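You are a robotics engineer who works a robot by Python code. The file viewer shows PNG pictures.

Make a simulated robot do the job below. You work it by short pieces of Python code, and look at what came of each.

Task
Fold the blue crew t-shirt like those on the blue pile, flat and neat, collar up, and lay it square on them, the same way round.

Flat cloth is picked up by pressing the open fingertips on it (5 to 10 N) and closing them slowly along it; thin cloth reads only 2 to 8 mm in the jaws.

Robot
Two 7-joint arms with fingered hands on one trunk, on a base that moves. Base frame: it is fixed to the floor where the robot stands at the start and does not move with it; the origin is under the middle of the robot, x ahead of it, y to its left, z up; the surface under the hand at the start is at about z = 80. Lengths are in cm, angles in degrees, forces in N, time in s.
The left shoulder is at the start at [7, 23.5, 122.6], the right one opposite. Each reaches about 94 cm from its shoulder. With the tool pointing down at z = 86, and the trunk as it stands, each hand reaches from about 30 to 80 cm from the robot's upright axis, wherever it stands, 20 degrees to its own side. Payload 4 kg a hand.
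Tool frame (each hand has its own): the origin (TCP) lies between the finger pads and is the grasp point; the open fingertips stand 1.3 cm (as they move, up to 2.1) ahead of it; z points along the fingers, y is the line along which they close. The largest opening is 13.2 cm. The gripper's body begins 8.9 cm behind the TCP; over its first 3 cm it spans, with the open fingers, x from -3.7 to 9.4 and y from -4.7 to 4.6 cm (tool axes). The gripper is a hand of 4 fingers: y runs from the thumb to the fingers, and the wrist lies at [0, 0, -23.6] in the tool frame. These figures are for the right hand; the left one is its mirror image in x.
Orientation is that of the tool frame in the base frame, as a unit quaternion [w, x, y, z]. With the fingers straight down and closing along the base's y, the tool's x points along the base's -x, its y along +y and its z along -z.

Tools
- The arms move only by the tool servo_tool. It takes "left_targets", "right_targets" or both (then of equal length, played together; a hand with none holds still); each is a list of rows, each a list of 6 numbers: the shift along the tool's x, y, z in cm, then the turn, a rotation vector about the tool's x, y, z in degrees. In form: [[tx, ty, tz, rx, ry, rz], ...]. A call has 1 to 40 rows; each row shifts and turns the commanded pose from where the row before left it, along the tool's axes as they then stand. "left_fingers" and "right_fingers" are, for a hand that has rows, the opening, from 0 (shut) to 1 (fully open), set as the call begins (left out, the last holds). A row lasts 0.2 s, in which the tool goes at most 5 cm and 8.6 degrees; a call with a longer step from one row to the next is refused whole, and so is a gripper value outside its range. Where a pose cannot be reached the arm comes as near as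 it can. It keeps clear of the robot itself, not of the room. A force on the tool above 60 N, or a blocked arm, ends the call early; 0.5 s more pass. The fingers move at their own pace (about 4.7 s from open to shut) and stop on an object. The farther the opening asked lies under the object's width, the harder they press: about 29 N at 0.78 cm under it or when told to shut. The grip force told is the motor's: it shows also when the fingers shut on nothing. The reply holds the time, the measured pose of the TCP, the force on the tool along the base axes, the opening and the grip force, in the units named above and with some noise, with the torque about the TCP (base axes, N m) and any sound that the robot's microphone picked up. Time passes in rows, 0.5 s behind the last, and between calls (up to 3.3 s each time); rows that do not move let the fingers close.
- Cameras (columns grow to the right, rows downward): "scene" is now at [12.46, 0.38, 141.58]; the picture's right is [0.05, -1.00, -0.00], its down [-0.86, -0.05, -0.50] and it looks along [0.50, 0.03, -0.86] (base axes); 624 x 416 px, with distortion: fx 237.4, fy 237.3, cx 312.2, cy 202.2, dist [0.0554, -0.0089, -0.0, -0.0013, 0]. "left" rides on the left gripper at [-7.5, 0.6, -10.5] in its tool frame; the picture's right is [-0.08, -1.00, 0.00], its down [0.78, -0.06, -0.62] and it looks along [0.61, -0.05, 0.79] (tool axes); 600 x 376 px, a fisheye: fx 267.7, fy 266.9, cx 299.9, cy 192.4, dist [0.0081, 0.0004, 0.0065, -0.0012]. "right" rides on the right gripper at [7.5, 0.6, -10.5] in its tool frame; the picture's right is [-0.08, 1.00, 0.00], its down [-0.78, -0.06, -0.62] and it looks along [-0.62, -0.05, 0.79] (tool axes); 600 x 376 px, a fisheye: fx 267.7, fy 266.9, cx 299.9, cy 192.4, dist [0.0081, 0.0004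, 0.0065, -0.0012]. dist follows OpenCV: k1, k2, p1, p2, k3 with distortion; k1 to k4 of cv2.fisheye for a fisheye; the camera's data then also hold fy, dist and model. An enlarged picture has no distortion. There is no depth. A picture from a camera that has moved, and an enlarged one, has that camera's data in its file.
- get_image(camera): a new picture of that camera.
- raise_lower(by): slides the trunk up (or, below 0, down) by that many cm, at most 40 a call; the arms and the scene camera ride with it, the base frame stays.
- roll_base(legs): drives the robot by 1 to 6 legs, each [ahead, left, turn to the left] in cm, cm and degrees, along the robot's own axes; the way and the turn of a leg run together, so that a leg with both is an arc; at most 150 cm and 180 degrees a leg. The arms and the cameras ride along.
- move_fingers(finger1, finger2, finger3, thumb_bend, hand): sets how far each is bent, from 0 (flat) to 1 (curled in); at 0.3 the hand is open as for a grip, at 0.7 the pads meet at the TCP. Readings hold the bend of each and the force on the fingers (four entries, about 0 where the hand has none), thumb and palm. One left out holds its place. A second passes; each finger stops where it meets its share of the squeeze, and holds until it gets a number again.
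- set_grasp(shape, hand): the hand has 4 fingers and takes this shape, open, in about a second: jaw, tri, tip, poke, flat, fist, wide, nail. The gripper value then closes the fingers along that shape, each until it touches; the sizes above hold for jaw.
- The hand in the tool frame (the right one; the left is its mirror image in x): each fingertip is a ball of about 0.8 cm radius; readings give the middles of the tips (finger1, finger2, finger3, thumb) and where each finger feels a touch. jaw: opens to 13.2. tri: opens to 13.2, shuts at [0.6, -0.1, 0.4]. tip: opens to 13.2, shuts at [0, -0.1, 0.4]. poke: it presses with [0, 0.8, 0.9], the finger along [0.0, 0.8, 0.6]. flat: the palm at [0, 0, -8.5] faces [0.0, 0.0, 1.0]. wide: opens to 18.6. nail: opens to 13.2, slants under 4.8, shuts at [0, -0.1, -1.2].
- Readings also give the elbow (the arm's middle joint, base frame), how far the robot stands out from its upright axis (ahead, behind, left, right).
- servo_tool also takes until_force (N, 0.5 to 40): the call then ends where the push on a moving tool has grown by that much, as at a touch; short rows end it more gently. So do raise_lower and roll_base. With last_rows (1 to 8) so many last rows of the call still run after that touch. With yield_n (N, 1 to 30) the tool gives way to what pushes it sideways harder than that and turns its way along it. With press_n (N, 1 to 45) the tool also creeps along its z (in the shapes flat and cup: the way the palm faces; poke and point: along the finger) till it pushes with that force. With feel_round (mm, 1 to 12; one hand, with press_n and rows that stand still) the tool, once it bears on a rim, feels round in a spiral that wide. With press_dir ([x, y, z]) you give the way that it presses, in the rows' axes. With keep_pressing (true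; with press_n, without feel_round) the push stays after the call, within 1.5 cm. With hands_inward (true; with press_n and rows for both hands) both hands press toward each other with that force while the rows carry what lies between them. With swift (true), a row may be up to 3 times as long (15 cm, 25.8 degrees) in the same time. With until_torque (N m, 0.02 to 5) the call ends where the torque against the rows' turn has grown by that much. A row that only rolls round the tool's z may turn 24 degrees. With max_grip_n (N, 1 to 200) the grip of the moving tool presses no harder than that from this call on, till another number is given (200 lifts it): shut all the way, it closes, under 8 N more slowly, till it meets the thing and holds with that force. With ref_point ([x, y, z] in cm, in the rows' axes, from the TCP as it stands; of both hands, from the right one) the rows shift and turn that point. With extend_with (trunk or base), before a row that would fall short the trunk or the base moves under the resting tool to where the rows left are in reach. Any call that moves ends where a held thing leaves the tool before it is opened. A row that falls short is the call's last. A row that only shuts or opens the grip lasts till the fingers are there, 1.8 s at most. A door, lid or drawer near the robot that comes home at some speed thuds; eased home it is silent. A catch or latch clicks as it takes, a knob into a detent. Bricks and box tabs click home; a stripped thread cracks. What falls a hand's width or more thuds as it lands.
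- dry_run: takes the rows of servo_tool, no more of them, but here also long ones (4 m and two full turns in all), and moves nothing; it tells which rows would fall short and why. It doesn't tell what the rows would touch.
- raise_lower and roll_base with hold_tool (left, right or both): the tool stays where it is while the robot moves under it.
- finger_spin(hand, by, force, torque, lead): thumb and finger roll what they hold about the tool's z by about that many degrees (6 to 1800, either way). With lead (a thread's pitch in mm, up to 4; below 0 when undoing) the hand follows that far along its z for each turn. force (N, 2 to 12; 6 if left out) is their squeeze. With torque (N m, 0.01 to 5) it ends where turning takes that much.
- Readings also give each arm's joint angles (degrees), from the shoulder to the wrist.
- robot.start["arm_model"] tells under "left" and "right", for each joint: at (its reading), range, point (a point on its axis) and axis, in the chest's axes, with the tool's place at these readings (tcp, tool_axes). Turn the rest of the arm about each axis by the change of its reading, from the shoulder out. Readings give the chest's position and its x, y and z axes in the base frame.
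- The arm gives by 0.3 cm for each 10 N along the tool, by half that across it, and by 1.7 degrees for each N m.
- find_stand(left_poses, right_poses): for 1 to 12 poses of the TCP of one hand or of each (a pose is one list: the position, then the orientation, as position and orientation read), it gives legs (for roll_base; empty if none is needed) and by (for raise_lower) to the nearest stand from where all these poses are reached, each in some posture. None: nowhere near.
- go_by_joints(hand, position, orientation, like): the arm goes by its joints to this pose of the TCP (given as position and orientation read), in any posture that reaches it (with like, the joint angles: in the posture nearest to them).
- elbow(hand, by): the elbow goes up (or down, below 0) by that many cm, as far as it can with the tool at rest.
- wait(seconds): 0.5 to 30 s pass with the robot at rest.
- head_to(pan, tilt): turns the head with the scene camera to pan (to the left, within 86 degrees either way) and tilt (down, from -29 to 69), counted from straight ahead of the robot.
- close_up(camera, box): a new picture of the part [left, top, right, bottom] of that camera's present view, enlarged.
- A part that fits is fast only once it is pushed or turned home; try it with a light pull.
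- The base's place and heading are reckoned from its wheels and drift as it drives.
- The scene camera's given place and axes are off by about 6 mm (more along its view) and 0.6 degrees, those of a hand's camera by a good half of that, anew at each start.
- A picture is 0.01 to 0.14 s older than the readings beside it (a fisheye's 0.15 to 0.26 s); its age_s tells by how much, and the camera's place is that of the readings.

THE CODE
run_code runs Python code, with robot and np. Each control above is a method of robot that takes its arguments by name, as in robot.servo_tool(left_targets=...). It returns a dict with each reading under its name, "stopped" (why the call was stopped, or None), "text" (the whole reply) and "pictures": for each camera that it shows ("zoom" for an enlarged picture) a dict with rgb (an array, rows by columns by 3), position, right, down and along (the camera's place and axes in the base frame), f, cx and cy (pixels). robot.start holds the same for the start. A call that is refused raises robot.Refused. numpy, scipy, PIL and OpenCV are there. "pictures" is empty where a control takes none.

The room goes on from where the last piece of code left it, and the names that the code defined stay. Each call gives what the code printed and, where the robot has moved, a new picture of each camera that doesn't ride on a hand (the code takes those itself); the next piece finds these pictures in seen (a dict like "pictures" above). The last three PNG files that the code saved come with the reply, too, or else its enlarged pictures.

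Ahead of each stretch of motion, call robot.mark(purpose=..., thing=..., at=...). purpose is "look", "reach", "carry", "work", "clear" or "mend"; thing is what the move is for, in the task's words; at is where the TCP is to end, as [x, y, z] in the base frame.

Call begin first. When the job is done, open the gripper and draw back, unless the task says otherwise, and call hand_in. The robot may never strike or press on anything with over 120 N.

Request:
begin()

```text
The code runs in /workdir/runs/start0.
time_s: 0.0
left_position: [43.72, 20.02, 104.3]
left_orientation: [-0.003, 0.004, 1.0, 0.001]
left_ft_force: [0.0, 0.0, 0.0]
left_torque: [0.0, 0.0, 0.0]
left_gripper_width: 13.2
left_finger_force: 0.0
left_shape: jaw
left_bend: [0.3, 0.3, 0.3, 0.3]
left_finger forces: [0.0, 0.1, 0.0, 0.0, 0.0, 0.0]
left_fingertips: [[-2.25, 7.35, 0.5], [-0.02, 7.41, 0.58], [2.4, 7.37, 0.42], [-0.04, -7.69, 0.45]]
left_joint angles: [135.6, 40.2, -121.9, 124.2, -71.1, 27.8, -101.5]
left_elbow: [27.9, 43.89, 141.69]
right_position: [45.34, -18.56, 106.16]
right_orientation: [0.002, 0.001, 1.0, -0.003]
right_ft_force: [0.0, 0.0, 0.0]
right_torque: [0.0, 0.0, 0.0]
right_gripper_width: 13.2
right_finger_force: 0.1
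right_shape: jaw
right_bend: [0.3, 0.3, 0.3, 0.3]
right_finger forces: [0.0, 0.1, 0.0, 0.0, 0.0, 0.1]
right_fingertips: [[2.33, 7.41, 0.49], [-0.01, 7.43, 0.55], [-2.31, 7.42, 0.5], [0.02, -7.54, 0.44]]
right_joint angles: [137.9, 36.0, -122.8, 120.4, -69.7, 30.8, 79.0]
right_elbow: [28.2, -41.8, 143.52]
trunk travel left (down, up): [-70.6, 23.4]
robot x, y, heading: [-0.31, -0.19, -0.0]
stands out: [54.0, 29.0, 52.0, 50.0]
chest position: [0.39, 0.01, 122.63]
chest axes: [[1.0, 0.0, -0.0032], [0.0, 1.0, -0.0001], [0.0032, 0.0001, 1.0]]
head pan, tilt: [3.0, 59.5]
at 0 s; pictures: scene
```

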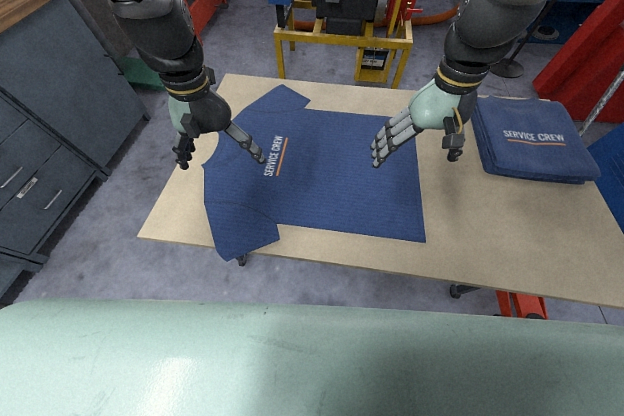

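```python
import json
print(robot.start.keys())
p=robot.start['pictures']['scene']
print({k:v for k,v in p.items() if k!='rgb'})
from PIL import Image
def save(pic,name):
    Image.fromarray(np.asarray(pic['rgb']).astype(np.uint8)).save(name)
r=robot.close_up(camera='scene',box=[450,70,624,200])
zp=r['pictures']['zoom']; print({k:v for k,v in zp.items() if k!='rgb'}, zp['rgb'].shape)
save(zp,'z_pile.png')
r=robot.close_up(camera='scene',box=[150,60,450,280])
zs=r['pictures']['zoom']; save(zs,'z_shirt.png')
print({k:v for k,v in zs.items() if k!='rgb'}, zs['rgb'].shape)
print(robot.start['arm_model'])
```

```text
dict_keys(['stopped', 'text', 'time_s', 'left_position', 'left_orientation', 'left_ft_force', 'left_torque', 'left_gripper_width', 'left_finger_force', 'left_shape', 'left_bend', 'left_finger forces', 'left_fingertips', 'left_joint angles', 'left_elbow', 'right_position', 'right_orientation', 'right_ft_force', 'right_torque', 'right_gripper_width', 'right_finger_force', 'right_shape', 'right_bend', 'right_finger forces', 'right_fingertips', 'right_joint angles', 'right_elbow', 'trunk travel left (down, up)', 'robot x, y, heading', 'stands out', 'chest position', 'chest axes', 'head pan, tilt', 'pictures', 'arm_model'])
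{'position': array([ 12.46,   0.38, 141.58]), 'right': array([ 5.240e-02, -9.986e-01, -1.000e-04]), 'down': array([-0.862 , -0.0452, -0.5049]), 'along': array([ 0.5042,  0.0265, -0.8632]), 'f': 237.4, 'cx': 312.2, 'cy': 202.2, 'fy': 237.3, 'dist': array([ 0.0554, -0.0089, -0.    , -0.0013,  0.    ]), 'model': 'radial', 'age_s': 0.031}
{'position': array([ 12.46,   0.38, 141.58]), 'right': array([ 5.240e-02, -9.986e-01, -1.000e-04]), 'down': array([-0.862 , -0.0452, -0.5049]), 'along': array([ 0.5042,  0.0265, -0.8632]), 'f': 777.1, 'cx': -389.3, 'cy': 420.5, 'age_s': 0.031} (414, 624, 3)
{'position': array([ 12.46,   0.38, 141.58]), 'right': array([ 5.240e-02, -9.986e-01, -1.000e-04]), 'down': array([-0.862 , -0.0452, -0.5049]), 'along': array([ 0.5042,  0.0265, -0.8632]), 'f': 452.7, 'cx': 333.2, 'cy': 266.3, 'age_s': 0.031} (414, 624, 3)
{'left': {'at': [135.64, 40.2, -121.89, 124.25, -71.08, 27.75, -101.53], 'range': [[-66.0, 170.0], [-23.0, 147.0], [-147.0, 147.0], [2.0, 144.0], [-84.0, 84.0], [-115.0, 115.0], [-172.0, 172.0]], 'point': [[6.61, 16.21, 0.05], [6.61, 23.54, 0.05], [12.16, 30.26, 5.76], [27.49, 43.92, 19.16], [39.44, 19.25, 12.56], [43.03, 19.96, 5.62], [43.04, 19.97, 0.12]], 'axis': [[0.0, -1.0, -0.0001], [-0.7172, -0.0001, 0.6969], [-0.5323, -0.6454, -0.5479], [0.3713, 0.4036, -0.8362], [-0.8681, -0.1685, -0.4668], [-0.1912, 0.9816, 0.0012], [-0.0011, -0.0014, 1.0]], 'slides': [False, False, False, False, False, False, False], 'tcp': [43.06, 20.0, -18.01], 'tool_axes': [[-1.0, 0.0089, -0.001], [0.0089, 1.0, 0.0014], [0.0011, 0.0014, -1.0]]}, 'right': {'at': [137.85, 35.96, -122.83, 120.38, -69.71, 30.76, 78.96], 'range': [[-66.0, 170.0], [-23.0, 147.0], [-147.0, 147.0], [2.0, 144.0], [-84.0, 84.0], [-115.0, 115.0], [-172.0, 172.0]], 'point': [[6.61, -16.24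, 0.05], [6.61, -23.56, 0.05], [12.25, -29.68, 6.32], [27.71, -41.83, 20.97], [40.39, -17.58, 14.18], [44.4, -18.4, 7.49], [44.46, -18.44, 1.99]], 'axis': [[0.0, -1.0, -0.0001], [0.7436, 0.0001, -0.6687], [0.5413, -0.5872, 0.6018], [-0.412, 0.4388, 0.7986], [0.8376, -0.1627, 0.5215], [0.1936, 0.9811, -0.0049], [0.0105, -0.0071, -0.9999]], 'slides': [False, False, False, False, False, False, False], 'tcp': [44.65, -18.57, -16.15], 'tool_axes': [[-0.9999, 0.002, -0.0105], [0.0021, 1.0, -0.0071], [0.0105, -0.0071, -0.9999]]}}
at 0 s; pictures: z_pile.png, z_shirt.png
```

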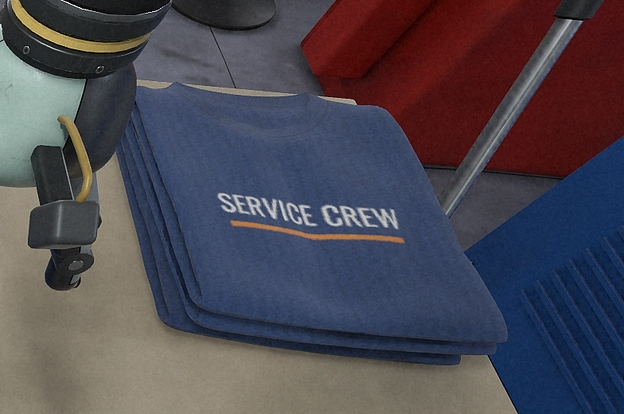

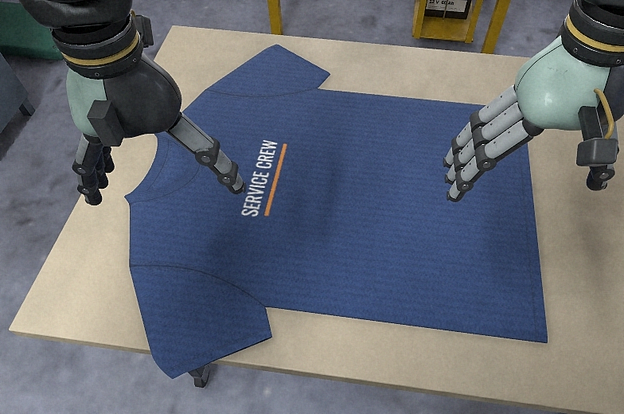

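```python
import cv2
from scipy.spatial.transform import Rotation as Rot
def project(pic,P):
    P=np.asarray(P,float); d=P-np.asarray(pic['position'])
    x=d@np.asarray(pic['right']); y=d@np.asarray(pic['down']); z=d@np.asarray(pic['along'])
    fx=pic['f']; fy=pic.get('fy',fx); m=pic.get('model'); 
    if m is None or 'dist' not in pic:
        return np.stack([fx*x/z+pic['cx'],fy*y/z+pic['cy']],-1), z
    k=np.asarray(pic['dist'])
    if 'fish' in m:
        r=np.hypot(x,y); th=np.arctan2(r,z)
        td=th*(1+k[0]*th**2+k[1]*th**4+k[2]*th**6+k[3]*th**8)
        s=td/np.maximum(r,1e-9)
        return np.stack([fx*x*s+pic['cx'],fy*y*s+pic['cy']],-1), np.where(th<1.45,1,-1)
    a=x/z;b=y/z;r2=a*a+b*b
    rad=1+k[0]*r2+k[1]*r2**2+k[4]*r2**3
    u=a*rad+2*k[2]*a*b+k[3]*(r2+2*a*a); v=b*rad+k[2]*(r2+2*b*b)+2*k[3]*a*b
    return np.stack([fx*u+pic['cx'],fy*v+pic['cy']],-1), np.where(r2<3.3,z,-1)
def ray(pic,uv):
    uv=np.asarray(uv,float).reshape(-1,1,2)
    K=np.array([[pic['f'],0,pic['cx']],[0,pic.get('fy',pic['f']),pic['cy']],[0,0,1.]])
    m=pic.get('model')
    if m is None or 'dist' not in pic: n=cv2.undistortPoints(uv,K,None)
    elif 'fish' in m: n=cv2.fisheye.undistortPoints(uv,K,np.asarray(pic['dist'],float)[:4])
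    else: n=cv2.undistortPointsIter(uv,K,np.asarray(pic['dist'],float),None,None,(3,50,1e-9))
    n=n.reshape(-1,2)
    d=n[:,:1]*np.asarray(pic['right'])+n[:,1:]*np.asarray(pic['down'])+np.asarray(pic['along'])
    return d/np.linalg.norm(d,axis=1,keepdims=True)
def hit(pic,uv,z):
    d=ray(pic,uv); o=np.asarray(pic['position'],float)
    return o+d*((z-o[2])/d[:,2:3])
def ortho(pic,z,x0,x1,y0,y1,s=8,grid=10):
    # up = +x, left=+y
    xs=np.arange(x1,x0,-1/s); ys=np.arange(y1,y0,-1/s)
    X,Y=np.meshgrid(xs,ys,indexing='ij')
    uv,zz=project(pic,np.stack([X,Y,np.full_like(X,z)],-1))
    uv[zz<=0]=-10
    im=cv2.remap(np.asarray(pic['rgb']).astype(np.uint8),uv[...,0].astype(np.float32),uv[...,1].astype(np.float32),cv2.INTER_CUBIC)
    if grid:
        ov=im.copy()
        for x in np.arange(np.ceil(x0/grid)*grid,x1,grid):
            r=int(round((x1-x)*s)); cv2.line(ov,(0,r),(im.shape[1],r),(255,255,0),1); cv2.putText(im,'%g'%x,(2,r-2),0,0.4,(255,0,0),1);cv2.putText(ov,'%g'%x,(2,r-2),0,0.4,(255,0,0),1)
        for y in np.arange(np.ceil(y0/grid)*grid,y1,grid):
            c=int(round((y1-y)*s)); cv2.line(ov,(c,0),(c,im.shape[0]),(255,255,0),1); cv2.putText(im,'%g'%y,(c+2,12),0,0.4,(255,0,0),1);cv2.putText(ov,'%g'%y,(c+2,12),0,0.4,(255,0,0),1)
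        im=cv2.addWeighted(im,0.7,ov,0.3,0)
    return im
def sv(im,name): Image.fromarray(im).save(name)
S0=robot.get_image(camera='scene')['pictures']['scene']
L0=robot.get_image(camera='left')['pictures']['left']
R0=robot.get_image(camera='right')['pictures']['right']
print({k:v for k,v in L0.items() if k!='rgb'});print({k:v for k,v in R0.items() if k!='rgb'})
sv(ortho(S0,80,10,100,-95,60,s=8),'o.png'); save(L0,'l.png'); save(R0,'r.png')
```

```text
{'position': array([ 51.21,  20.52, 114.72]), 'right': array([ 0.0683, -0.9976, -0.0017]), 'down': array([-0.7818, -0.0547,  0.6211]), 'along': array([-0.6199, -0.0411, -0.7837]), 'f': 267.7, 'cx': 299.9, 'cy': 192.4, 'fy': 266.9, 'dist': array([ 0.0081,  0.0004,  0.0065, -0.0012]), 'model': 'fisheye', 'age_s': 0.23}
{'position': array([ 37.7 , -17.81, 116.47]), 'right': array([ 0.0795,  0.9968, -0.0074]), 'down': array([ 0.7827, -0.0578,  0.6197]), 'along': array([ 0.6173, -0.055 , -0.7848]), 'f': 267.7, 'cx': 299.9, 'cy': 192.4, 'fy': 266.9, 'dist': array([ 0.0081,  0.0004,  0.0065, -0.0012]), 'model': 'fisheye', 'age_s': 0.208}
at 0 s; pictures: o.png, l.png, r.png
```

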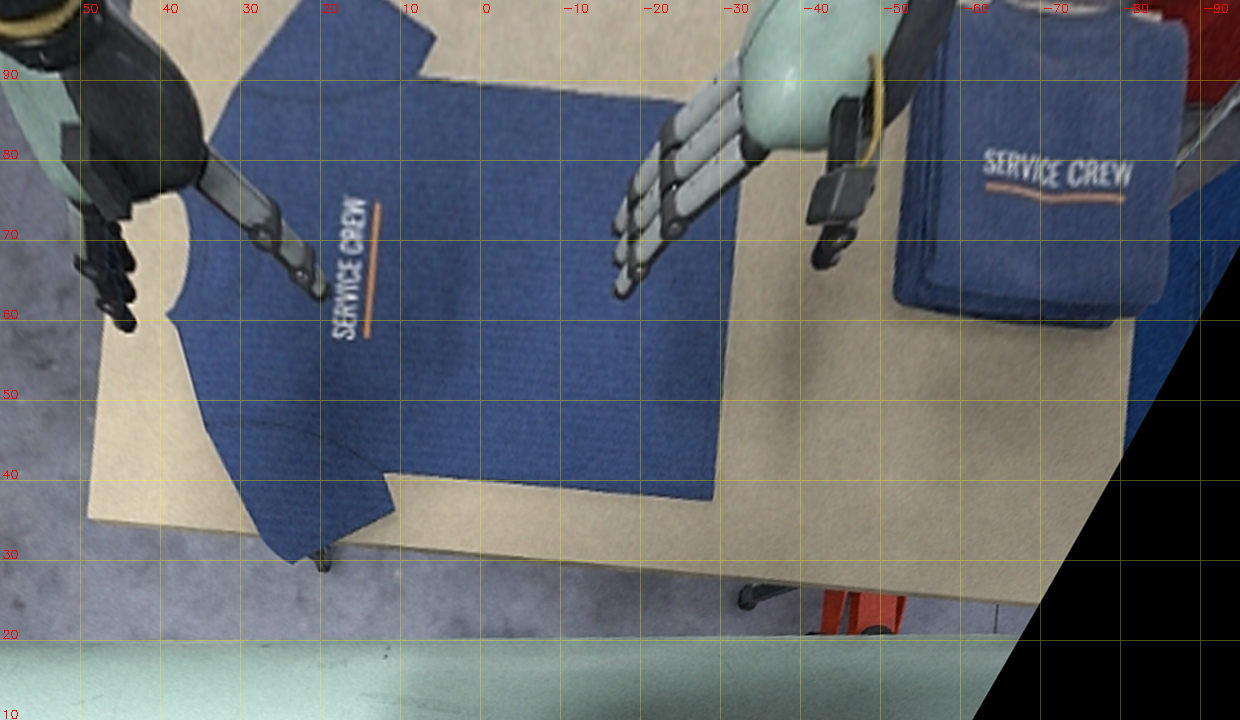

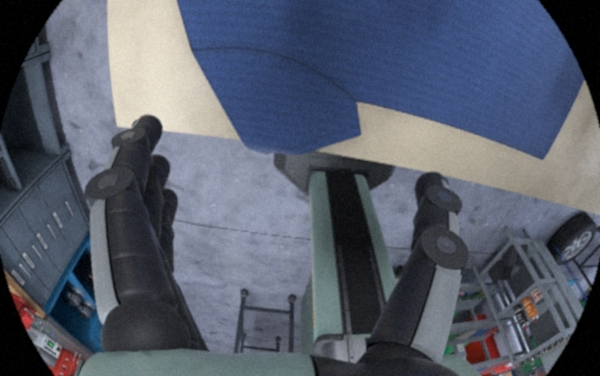

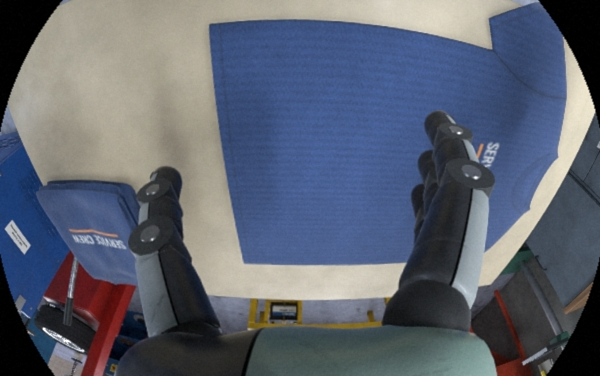

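```python
a=robot.close_up(camera='scene',box=[170,110,300,200])['pictures']['zoom']; save(a,'a.png')
b=robot.close_up(camera='right',box=[20,165,180,300])['pictures']['zoom']; save(b,'b.png')
c=robot.close_up(camera='scene',box=[470,130,610,200])['pictures']['zoom']; save(c,'c.png')
```

```text
at 0 s; pictures: a.png, b.png, c.png
```

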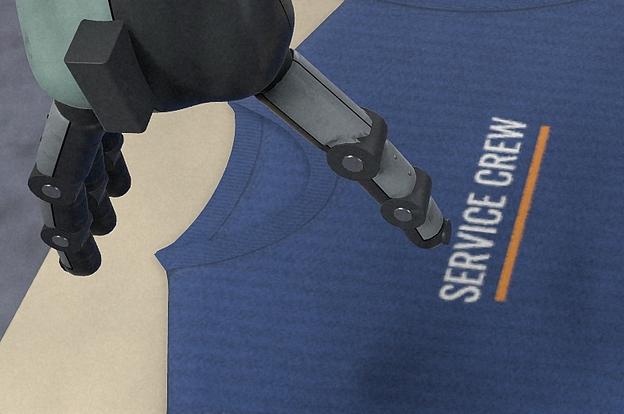

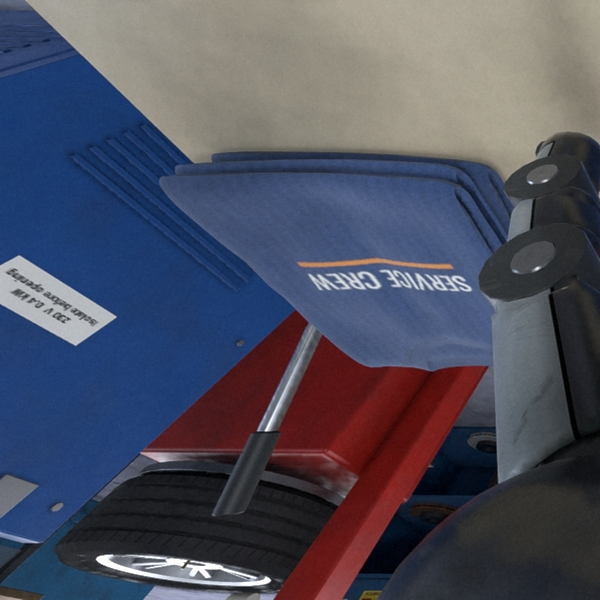

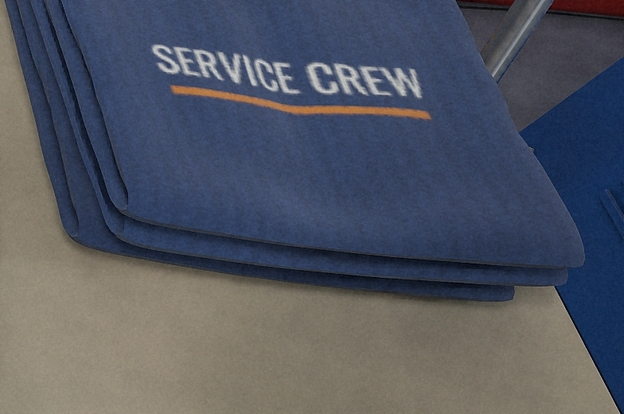

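```python
def mosaic(cam,z,x0,x1,y0,y1,s=10,grid=10,n=(3,3)):
    base=robot.get_image(camera=cam)['pictures'][cam]
    H,W=base['rgb'].shape[:2]
    xs=np.arange(x1,x0,-1/s); ys=np.arange(y1,y0,-1/s)
    X,Y=np.meshgrid(xs,ys,indexing='ij'); P=np.stack([X,Y,np.full_like(X,z)],-1)
    im=ortho(base,z,x0,x1,y0,y1,s,0)
    uv,zz=project(base,P); ok=(zz>0)&(uv[...,0]>=0)&(uv[...,0]<W)&(uv[...,1]>=0)&(uv[...,1]<H)
    u0,u1=uv[ok][:,0].min(),uv[ok][:,0].max(); v0,v1=uv[ok][:,1].min(),uv[ok][:,1].max()
    zs=[]
    for i in range(n[0]):
        for j in range(n[1]):
            box=[u0+(u1-u0)*i/n[0]-3,v0+(v1-v0)*j/n[1]-3,u0+(u1-u0)*(i+1)/n[0]+3,v0+(v1-v0)*(j+1)/n[1]+3]
            box=[int(max(0,box[0])),int(max(0,box[1])),int(min(W,box[2])),int(min(H,box[3]))]
            zp=robot.close_up(camera=cam,box=box)['pictures']['zoom']; zs.append(zp)
            q,zq=project(zp,P); h,w=zp['rgb'].shape[:2]
            m=(zq>0)&(q[...,0]>1)&(q[...,0]<w-2)&(q[...,1]>1)&(q[...,1]<h-2)
            t=cv2.remap(np.asarray(zp['rgb']).astype(np.uint8),q[...,0].astype(np.float32),q[...,1].astype(np.float32),cv2.INTER_LINEAR)
            im[m]=t[m]
    return addgrid(im,x0,x1,y0,y1,s,grid),zs
def addgrid(im,x0,x1,y0,y1,s,grid):
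    if not grid: return im
    im=im.copy(); ov=im.copy()
    for x in np.arange(np.ceil(x0/grid)*grid,x1,grid):
        r=int(round((x1-x)*s)); cv2.line(ov,(0,r),(im.shape[1],r),(255,255,0),1)
        for t in (im,ov): cv2.putText(t,'%g'%x,(2,r-2),0,0.4,(255,0,0),1)
    for y in np.arange(np.ceil(y0/grid)*grid,y1,grid):
        c=int(round((y1-y)*s)); cv2.line(ov,(c,0),(c,im.shape[0]),(255,255,0),1)
        for t in (im,ov): cv2.putText(t,'%g'%y,(c+2,12),0,0.4,(255,0,0),1)
    return cv2.addWeighted(im,0.75,ov,0.25,0)
im,Zshirt=mosaic('scene',80,20,115,-45,55,s=10); sv(im,'a.png')
im,Zpile=mosaic('scene',84,45,105,-95,-35,s=14,grid=5,n=(2,2)); sv(im,'b.png')
im=ortho(R0,80,20,115,-90,55,s=8); sv(im,'c.png')
```

```text
at 0 s; pictures: a.png, b.png, c.png
```

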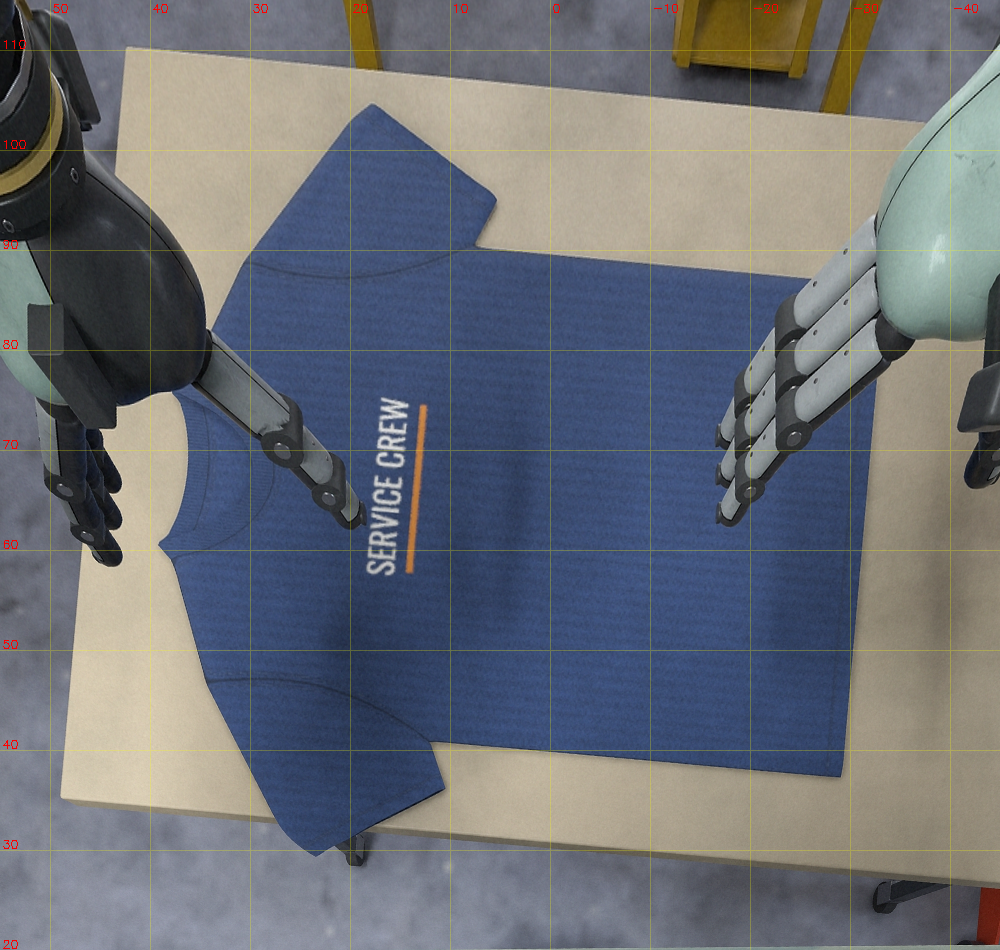

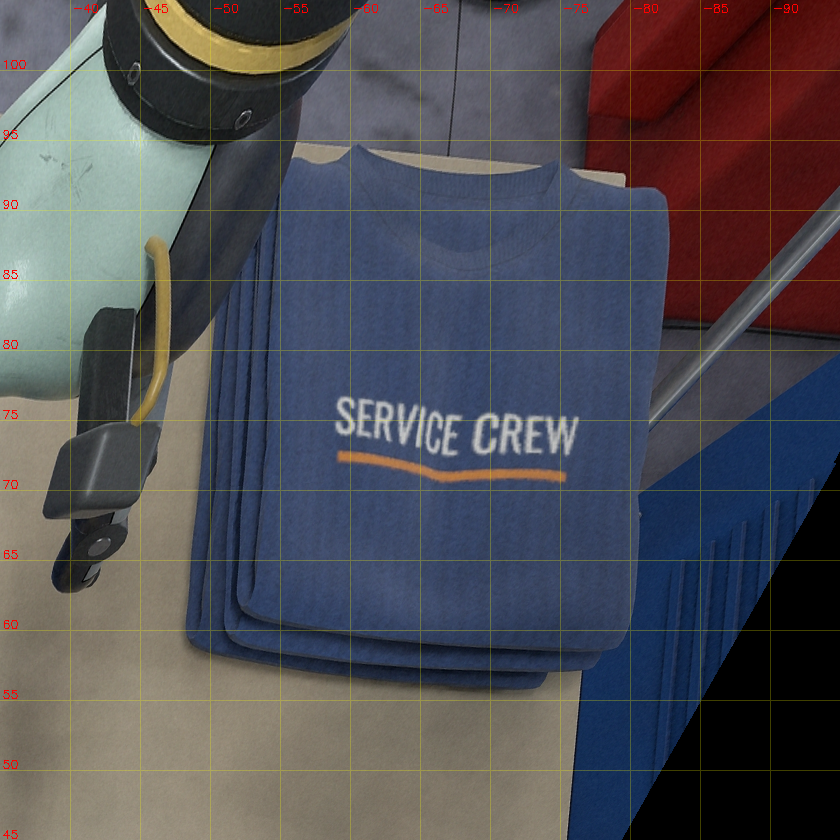

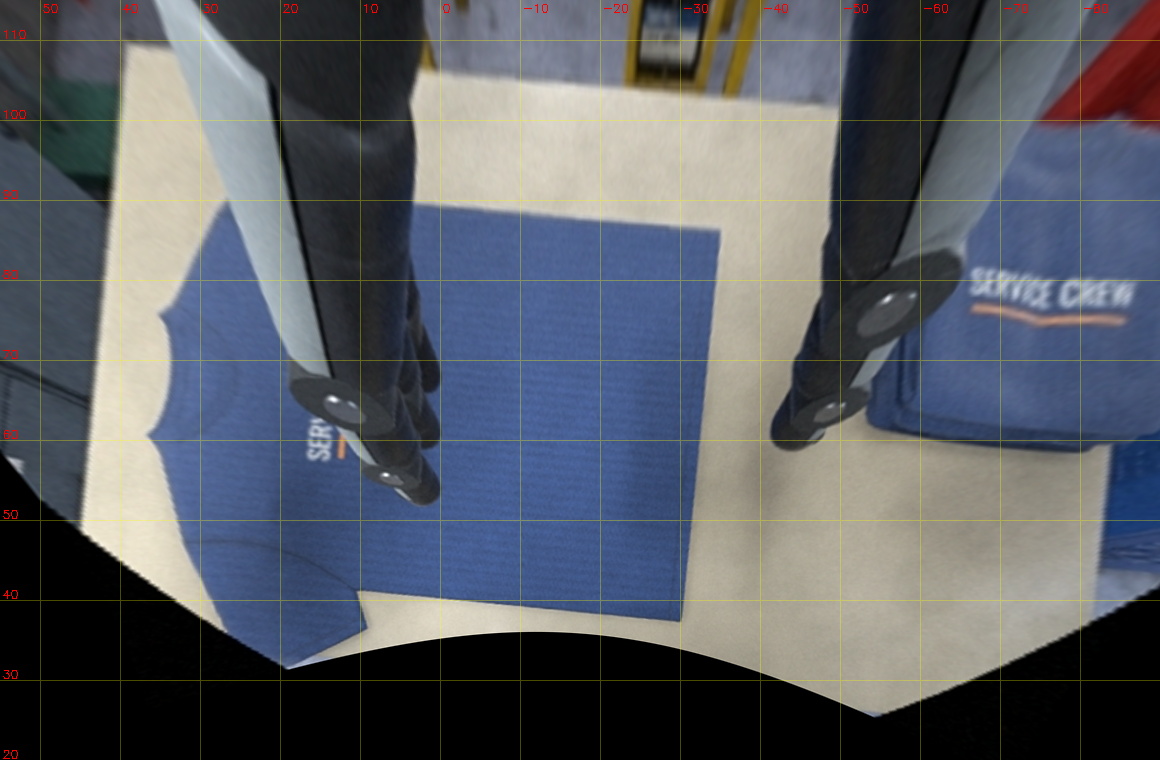

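```python
def zoom_at(cam,base,P,half=22):
    uv,_=project(base,np.array(P,float)); H,W=base['rgb'].shape[:2]
    box=[int(max(0,uv[0]-half*1.5)),int(max(0,uv[1]-half)),int(min(W,uv[0]+half*1.5)),int(min(H,uv[1]+half))]
    return robot.close_up(camera=cam,box=box)['pictures']['zoom']
feat={'hemN':(37.4,-29.1),'pitN':(40.8,12.1),'slvN':(36.2,10.6),'shN':(46.9,34.4),'colN':(60.6,39.1),'tabNL':(35.3,49),'tabFL':(110.3,42.4),'hemF':(86.9,-33.5),'orN':(57.8,14.1)}
rows=[];ZZ={}
for cam,base in (('scene',S0),('left',L0),('right',R0)):
    t=[]
    for k,(x,y) in feat.items():
        uv,z=project(base,np.array([x,y,80.]))
        H,W=base['rgb'].shape[:2]
        if z>0 and 3<uv[0]<W-3 and 3<uv[1]<H-3:
            try:
                zp=zoom_at(cam,base,(x,y,80),30); ZZ[cam,k]=zp
                im=ortho(zp,80,x-4,x+4,y-4,y+4,s=20,grid=0)[:160,:160]
            except Exception as e:
                print(cam,k,e); im=np.zeros((160,160,3),np.uint8)
        else: im=np.zeros((160,160,3),np.uint8)
        im=np.ascontiguousarray(im); ov=im.copy()
        for g in range(0,160,20):
            cv2.line(ov,(g,0),(g,160),(255,255,0) if g!=80 else (255,0,0),1);cv2.line(ov,(0,g),(160,g),(255,255,0) if g!=80 else (255,0,0),1)
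        im=cv2.addWeighted(im,.8,ov,.2,0); cv2.putText(im,k,(2,12),0,.45,(255,0,0),1)
        t.append(im)
    rows.append(np.hstack(t))
sv(np.vstack(rows),'a.png')
```

```text
at 0 s; pictures: a.png
```

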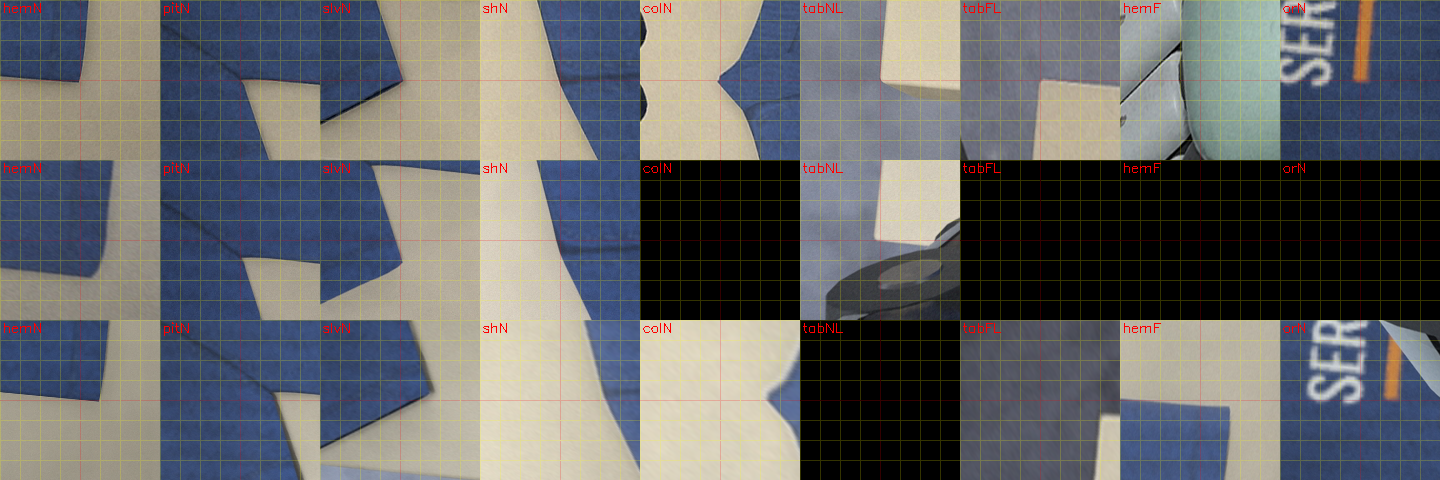

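```python
a=robot.close_up(camera='scene',box=[212,220,292,272])['pictures']['zoom']
b=robot.close_up(camera='scene',box=[192,130,262,182])['pictures']['zoom']
c=robot.close_up(camera='right',box=[190,10,280,70])['pictures']['zoom']
d=robot.close_up(camera='left',box=[230,95,370,170])['pictures']['zoom']
def up(p,k=1.6): return cv2.resize(np.clip(np.asarray(p['rgb']).astype(float)*1.25,0,255).astype(np.uint8),None,fx=k,fy=k,interpolation=cv2.INTER_CUBIC)
sv(up(a),'a.png'); sv(up(b),'b.png'); sv(np.vstack([up(c,1.3),up(d,1.3)]) if up(c,1.3).shape[1]==up(d,1.3).shape[1] else up(d),'c.png')
```

```text
at 0 s; pictures: a.png, b.png, c.png
```

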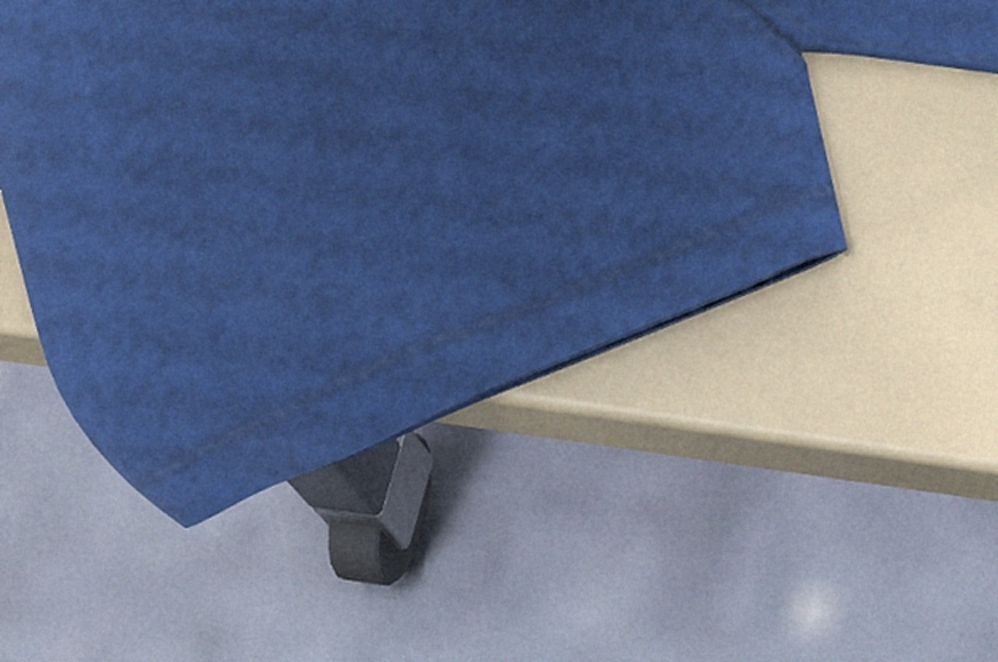

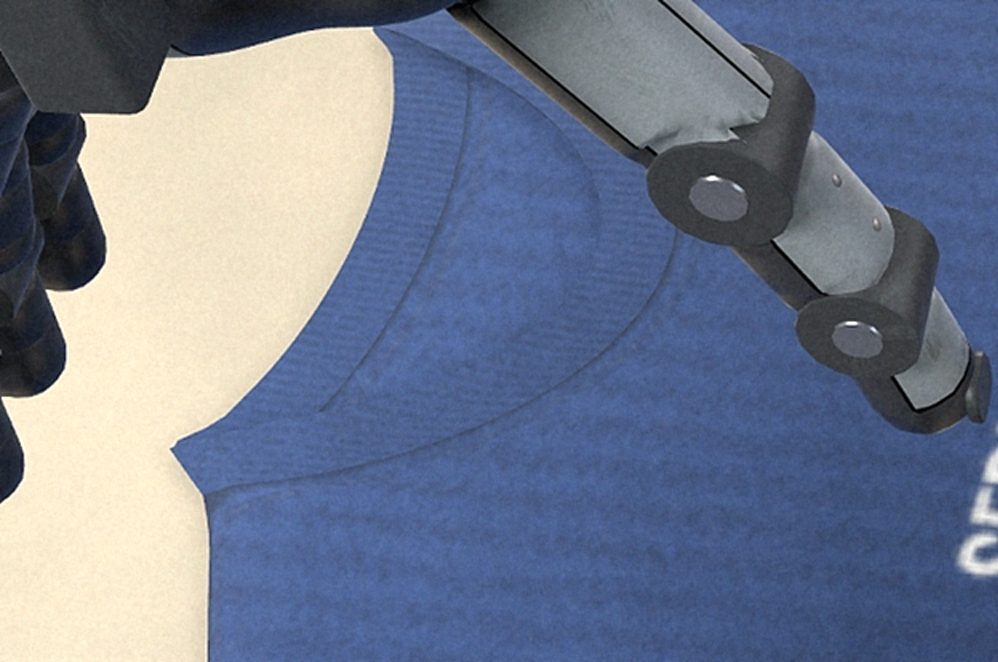

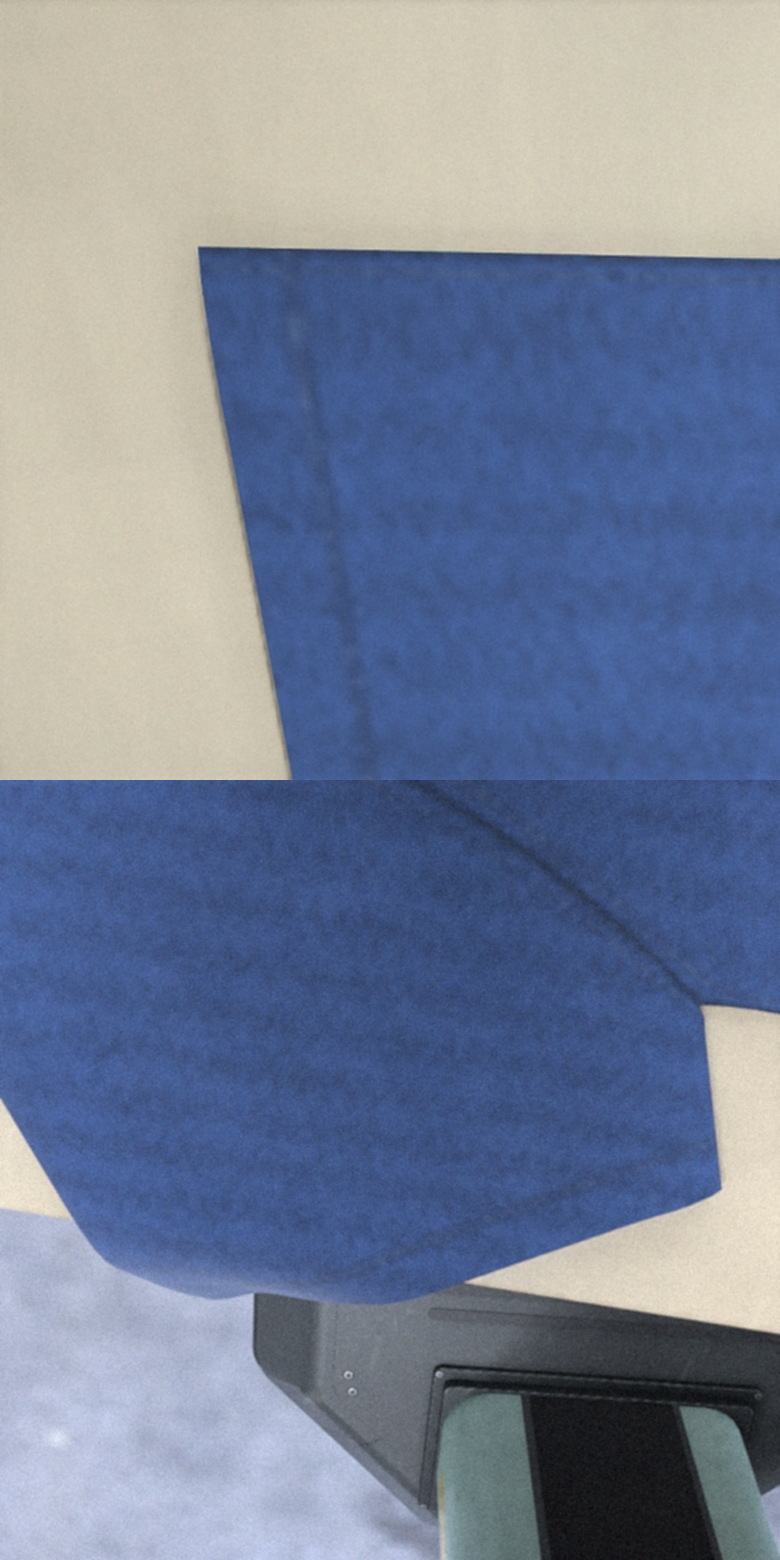

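```python
from scipy.optimize import least_squares
obs={'scene':{'hemN':(79,82),'pitN':(83,79),'slvN':(83,80),'shN':(81,80),'colN':(78,81),'tabNL':(81,80),'tabFL':(82,79),'orN':(81,81)},
'left':{'hemN':(98,118),'pitN':(83,97),'slvN':(82,103),'shN':(81,94),'tabNL':(74,78)},
'right':{'hemN':(99,81),'pitN':(114,72),'slvN':(114,71),'colN':(127,79),'tabFL':(140,94),'orN':(111,80),'hemF':(110,87)}}
cams={'scene':S0,'left':L0,'right':R0}
def axes(p): return np.stack([p['right'],p['down'],p['along']],1).astype(float)
OB=[]
for c in obs:
    for k,(px,py) in obs[c].items():
        P=np.array([feat[k][0]+(80-py)/20,feat[k][1]+(80-px)/20,80.]); d=P-cams[c]['position']; OB.append((c,k,axes(cams[c]).T@d/np.linalg.norm(d)))
keys=list(feat); cn=list(cams)
hgt={k:(0 if k.startswith('tab') else 0.3) for k in keys}; hgt['orN']=0.5
def res(x):
    r=[]
    for c,k,d in OB:
        i=cn.index(c); j=keys.index(k); A=axes(cams[c])
        o=cams[c]['position']+A@x[6*i:6*i+3]; A2=A@Rot.from_rotvec(np.radians(x[6*i+3:6*i+6])).as_matrix()
        P=np.array([*x[19+2*j:21+2*j],x[18]+hgt[k]]); e=A2.T@(P-o); e/=np.linalg.norm(e)
        r+=list((e-d)/0.0025)
    for i,(sp,sa) in enumerate([(0.45,0.45),(0.35,0.35),(0.35,0.35)]):
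        r+=list(x[6*i:6*i+3]/sp)+list(x[6*i+3:6*i+6]/sa)
    r.append((x[18]-80)/1.0)
    return np.array(r)
x0=np.r_[np.zeros(18),80,np.array([feat[k] for k in keys]).ravel()]
sol=least_squares(res,x0); x=sol.x
print(np.round(x[:18].reshape(3,6),2),x[18],sol.cost); print({k:np.round(x[19+2*j:21+2*j],1) for j,k in enumerate(keys)})
CAL={c:x[6*i:6*i+6].copy() for i,c in enumerate(cn)}
def fix(p,c):
    q=dict(p); A=axes(p); k=CAL[c]
    q['position']=np.asarray(p['position'])+A@k[:3]; A2=A@Rot.from_rotvec(np.radians(k[3:])).as_matrix()
    q['right'],q['down'],q['along']=A2.T; return q
def Rq(q): return Rot.from_quat([q[1],q[2],q[3],q[0]])
def qR(R): q=R.as_quat(); return [float(q[3]),float(q[0]),float(q[1]),float(q[2])]
st=robot.start
ims=[]
for h,box in (('left',[165,120,285,185]),('right',[360,115,480,180])):
    zp=robot.close_up(camera='scene',box=box)['pictures']['zoom']; im=np.ascontiguousarray(up(zp,1.0))
    T=np.array(st[h+'_position'])+Rq(st[h+'_orientation']).apply(np.array(st[h+'_fingertips']))
    for pic,col in ((zp,(255,0,0)),(fix(zp,'scene'),(0,255,0))):
        uv,z=project(pic,T)
        for (a,b),zz in zip(uv,z): cv2.circle(im,(int(round(a)),int(round(b))),int(round(0.8*zp['f']/zz)),col,1)
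    ims.append(im)
sv(cv2.resize(np.vstack(ims),None,fx=1.5,fy=1.5),'a.png')
```

```text
[[ 0.06  0.1  -0.17 -0.16  0.23  0.33]
 [ 0.38 -0.55  0.01  0.38  0.12 -0.51]
 [ 0.36 -0.08 -0.51  0.3   0.39  0.17]] 79.4743009079009 8.541210644954377
{'hemN': array([ 36.8, -29.5]), 'pitN': array([40.7, 11.7]), 'slvN': array([36. , 10.2]), 'shN': array([46.8, 34.1]), 'colN': array([60.6, 38.8]), 'tabNL': array([35.7, 49.2]), 'tabFL': array([110.9,  41.7]), 'hemF': array([ 86.4, -34.3]), 'orN': array([57.5, 13.7])}
at 0 s; pictures: a.png
```

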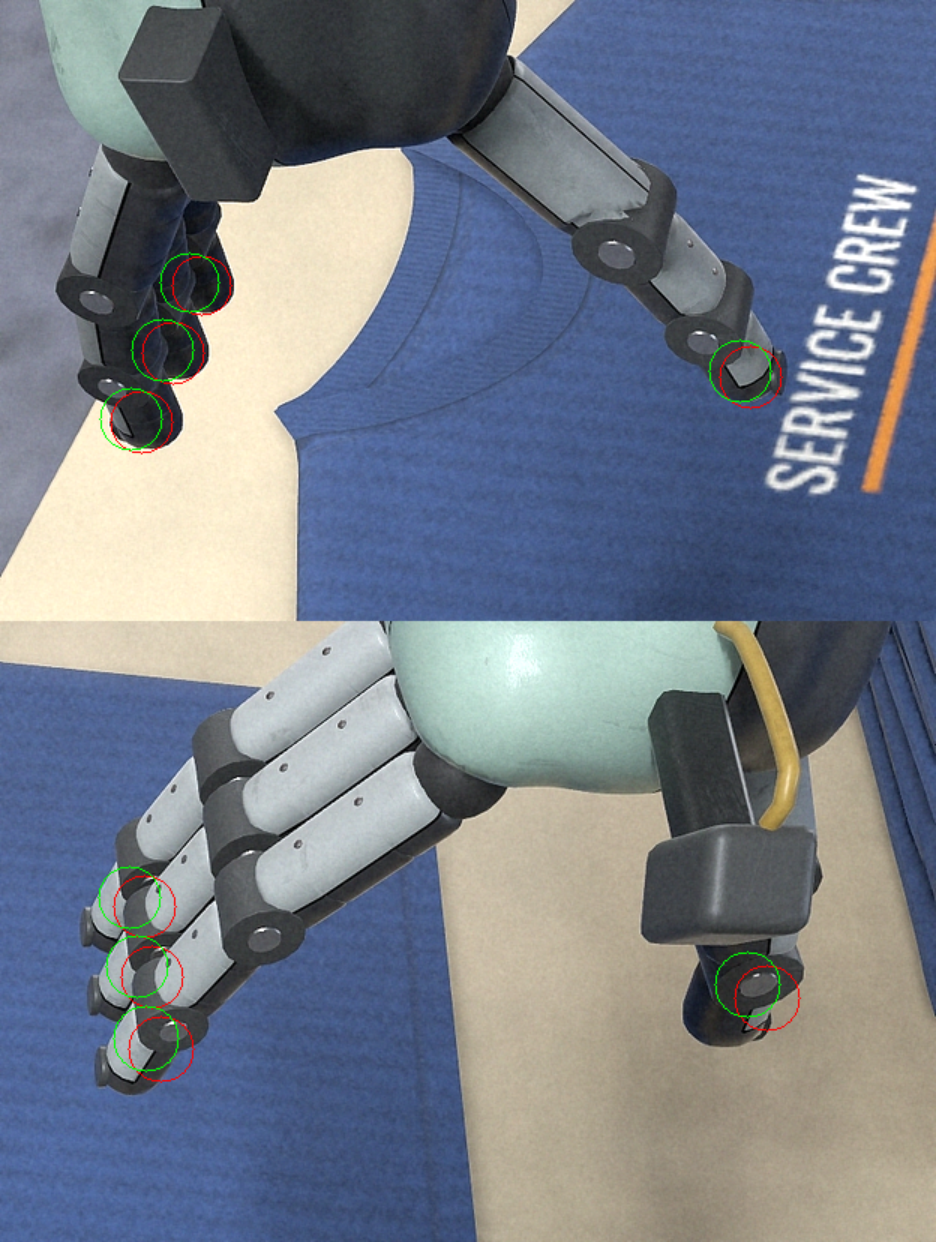

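```python
from scipy.interpolate import PchipInterpolator
from scipy.spatial.transform import Slerp
ZT=79.7
ang=np.radians(5.2); U=np.array([np.sin(ang),np.cos(ang),0]); V=np.array([np.cos(ang),-np.sin(ang),0]); Z=np.array([0,0,1.])
O=np.array([61.85,-31.7,0])
def SP(u,v,h): return O+u*U+v*V+(ZT+h)*Z
def uvh(P): P=np.asarray(P)-O; return np.stack([P@U,P@V,P@Z-ZT],-1)
def Rside(a):
    a=np.radians(a); z=np.sin(a)*V-np.cos(a)*Z; y=-np.cos(a)*V-np.sin(a)*Z
    return Rot.from_matrix(np.stack([np.cross(y,z),y,z],1))
last=dict(robot.start)
def pose(h): return np.array(last[h+'_position'],float),Rq(last[h+'_orientation'])
def path(start,wps,n,ease=True,knots=None):
    Ps=np.array([start[0]]+[w[0] for w in wps]); Rs=Rot.concatenate([start[1]]+[w[1] for w in wps])
    if knots is None:
        d=np.linalg.norm(np.diff(Ps,axis=0),axis=1)+0.3*np.degrees((Rs[:-1].inv()*Rs[1:]).magnitude())+1e-3
        knots=np.r_[0,np.cumsum(d)]/d.sum()
    t=np.arange(1,n+1)/n
    if ease: t=0.35*t+0.65*(t*t*(3-2*t))
    t=np.clip(t,0,1)*knots[-1]
    P=PchipInterpolator(knots,Ps)(t) if len(Ps)>2 else Ps[0]+np.outer(t/knots[-1],Ps[1]-Ps[0])
    R=Slerp(knots,Rs)(np.minimum(t,knots[-1]))
    return [(P[i],R[i]) for i in range(n)],knots
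def torows(start,poses):
    p,R=start; rows=[]
    for q,Q in poses:
        rows.append([float(v) for v in np.r_[R.inv().apply(q-p),np.degrees((R.inv()*Q).as_rotvec())]]); p,R=q,Q
    return rows
def plan(L=None,R=None,n=15,ease=True,knots=None,startL=None,startR=None):
    out={}
    for h,w,s in (('left',L,startL),('right',R,startR)):
        if w is None: continue
        s=s or pose(h); ps,k=path(s,w,n,ease,knots)
        if L is not None and R is not None and len(L)==len(R): knots=k
        out[h+'_targets']=torows(s,ps)
    return out
def show(r,hands=('left','right')):
    global last
    last.update({k:v for k,v in r.items() if k!='pictures'})
    print('t',r.get('time_s'),'stopped',r.get('stopped'))
    for h in hands:
        print(h,'pos',r[h+'_position'],'uvh',np.round(uvh(r[h+'_position']),1),'F',r[h+'_ft_force'],'w',r[h+'_gripper_width'],'grip',r[h+'_finger_force'],'ff',r[h+'_finger forces'],'q',r[h+'_joint angles'])
    return r
uL,uR=62.0,4.0; vf=-13.6
prof=[(vf,10,0),(vf,1.8,0),(-10,7,5),(-2,17,18),(7,26,28),(0,19,33),(-9,11,38),(-16,7,42),(-25,2.5,45)]
L=[(SP(uL,v,h),Rside(a)) for v,h,a in prof]; R_=[(SP(uR,v,h),Rside(a)) for v,h,a in prof]
d=robot.dry_run(left_targets=torows(pose('left'),L),right_targets=torows(pose('right'),R_)); print(d['text'])
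print([k for k in d])
```

```text
right hand would fall short: row 9 (row 9: joint 3, 4 at its end (1 is at the shoulder); short by 5.5 cm and 2.0 degrees; the last pose is in reach with the trunk moved by 5.0 cm; with extend_with the robot looks for a place from which the rows are in reach)
left fingertips at the last pose, as now bent (base frame): [[37.9, 35.0, 76.7], [37.6, 32.7, 76.7], [37.4, 30.4, 76.7], [48.1, 31.8, 87.4]]
right fingertips at the last pose, as now bent (base frame): [[32.1, -27.3, 76.7], [32.3, -25.0, 76.7], [32.6, -22.8, 76.7], [42.8, -26.0, 87.3]]
['stopped', 'text', 'right hand would fall short', 'left fingertips at the last pose, as now bent (base frame)', 'right fingertips at the last pose, as now bent (base frame)', 'pictures']
at 0 s; pictures: scene
```

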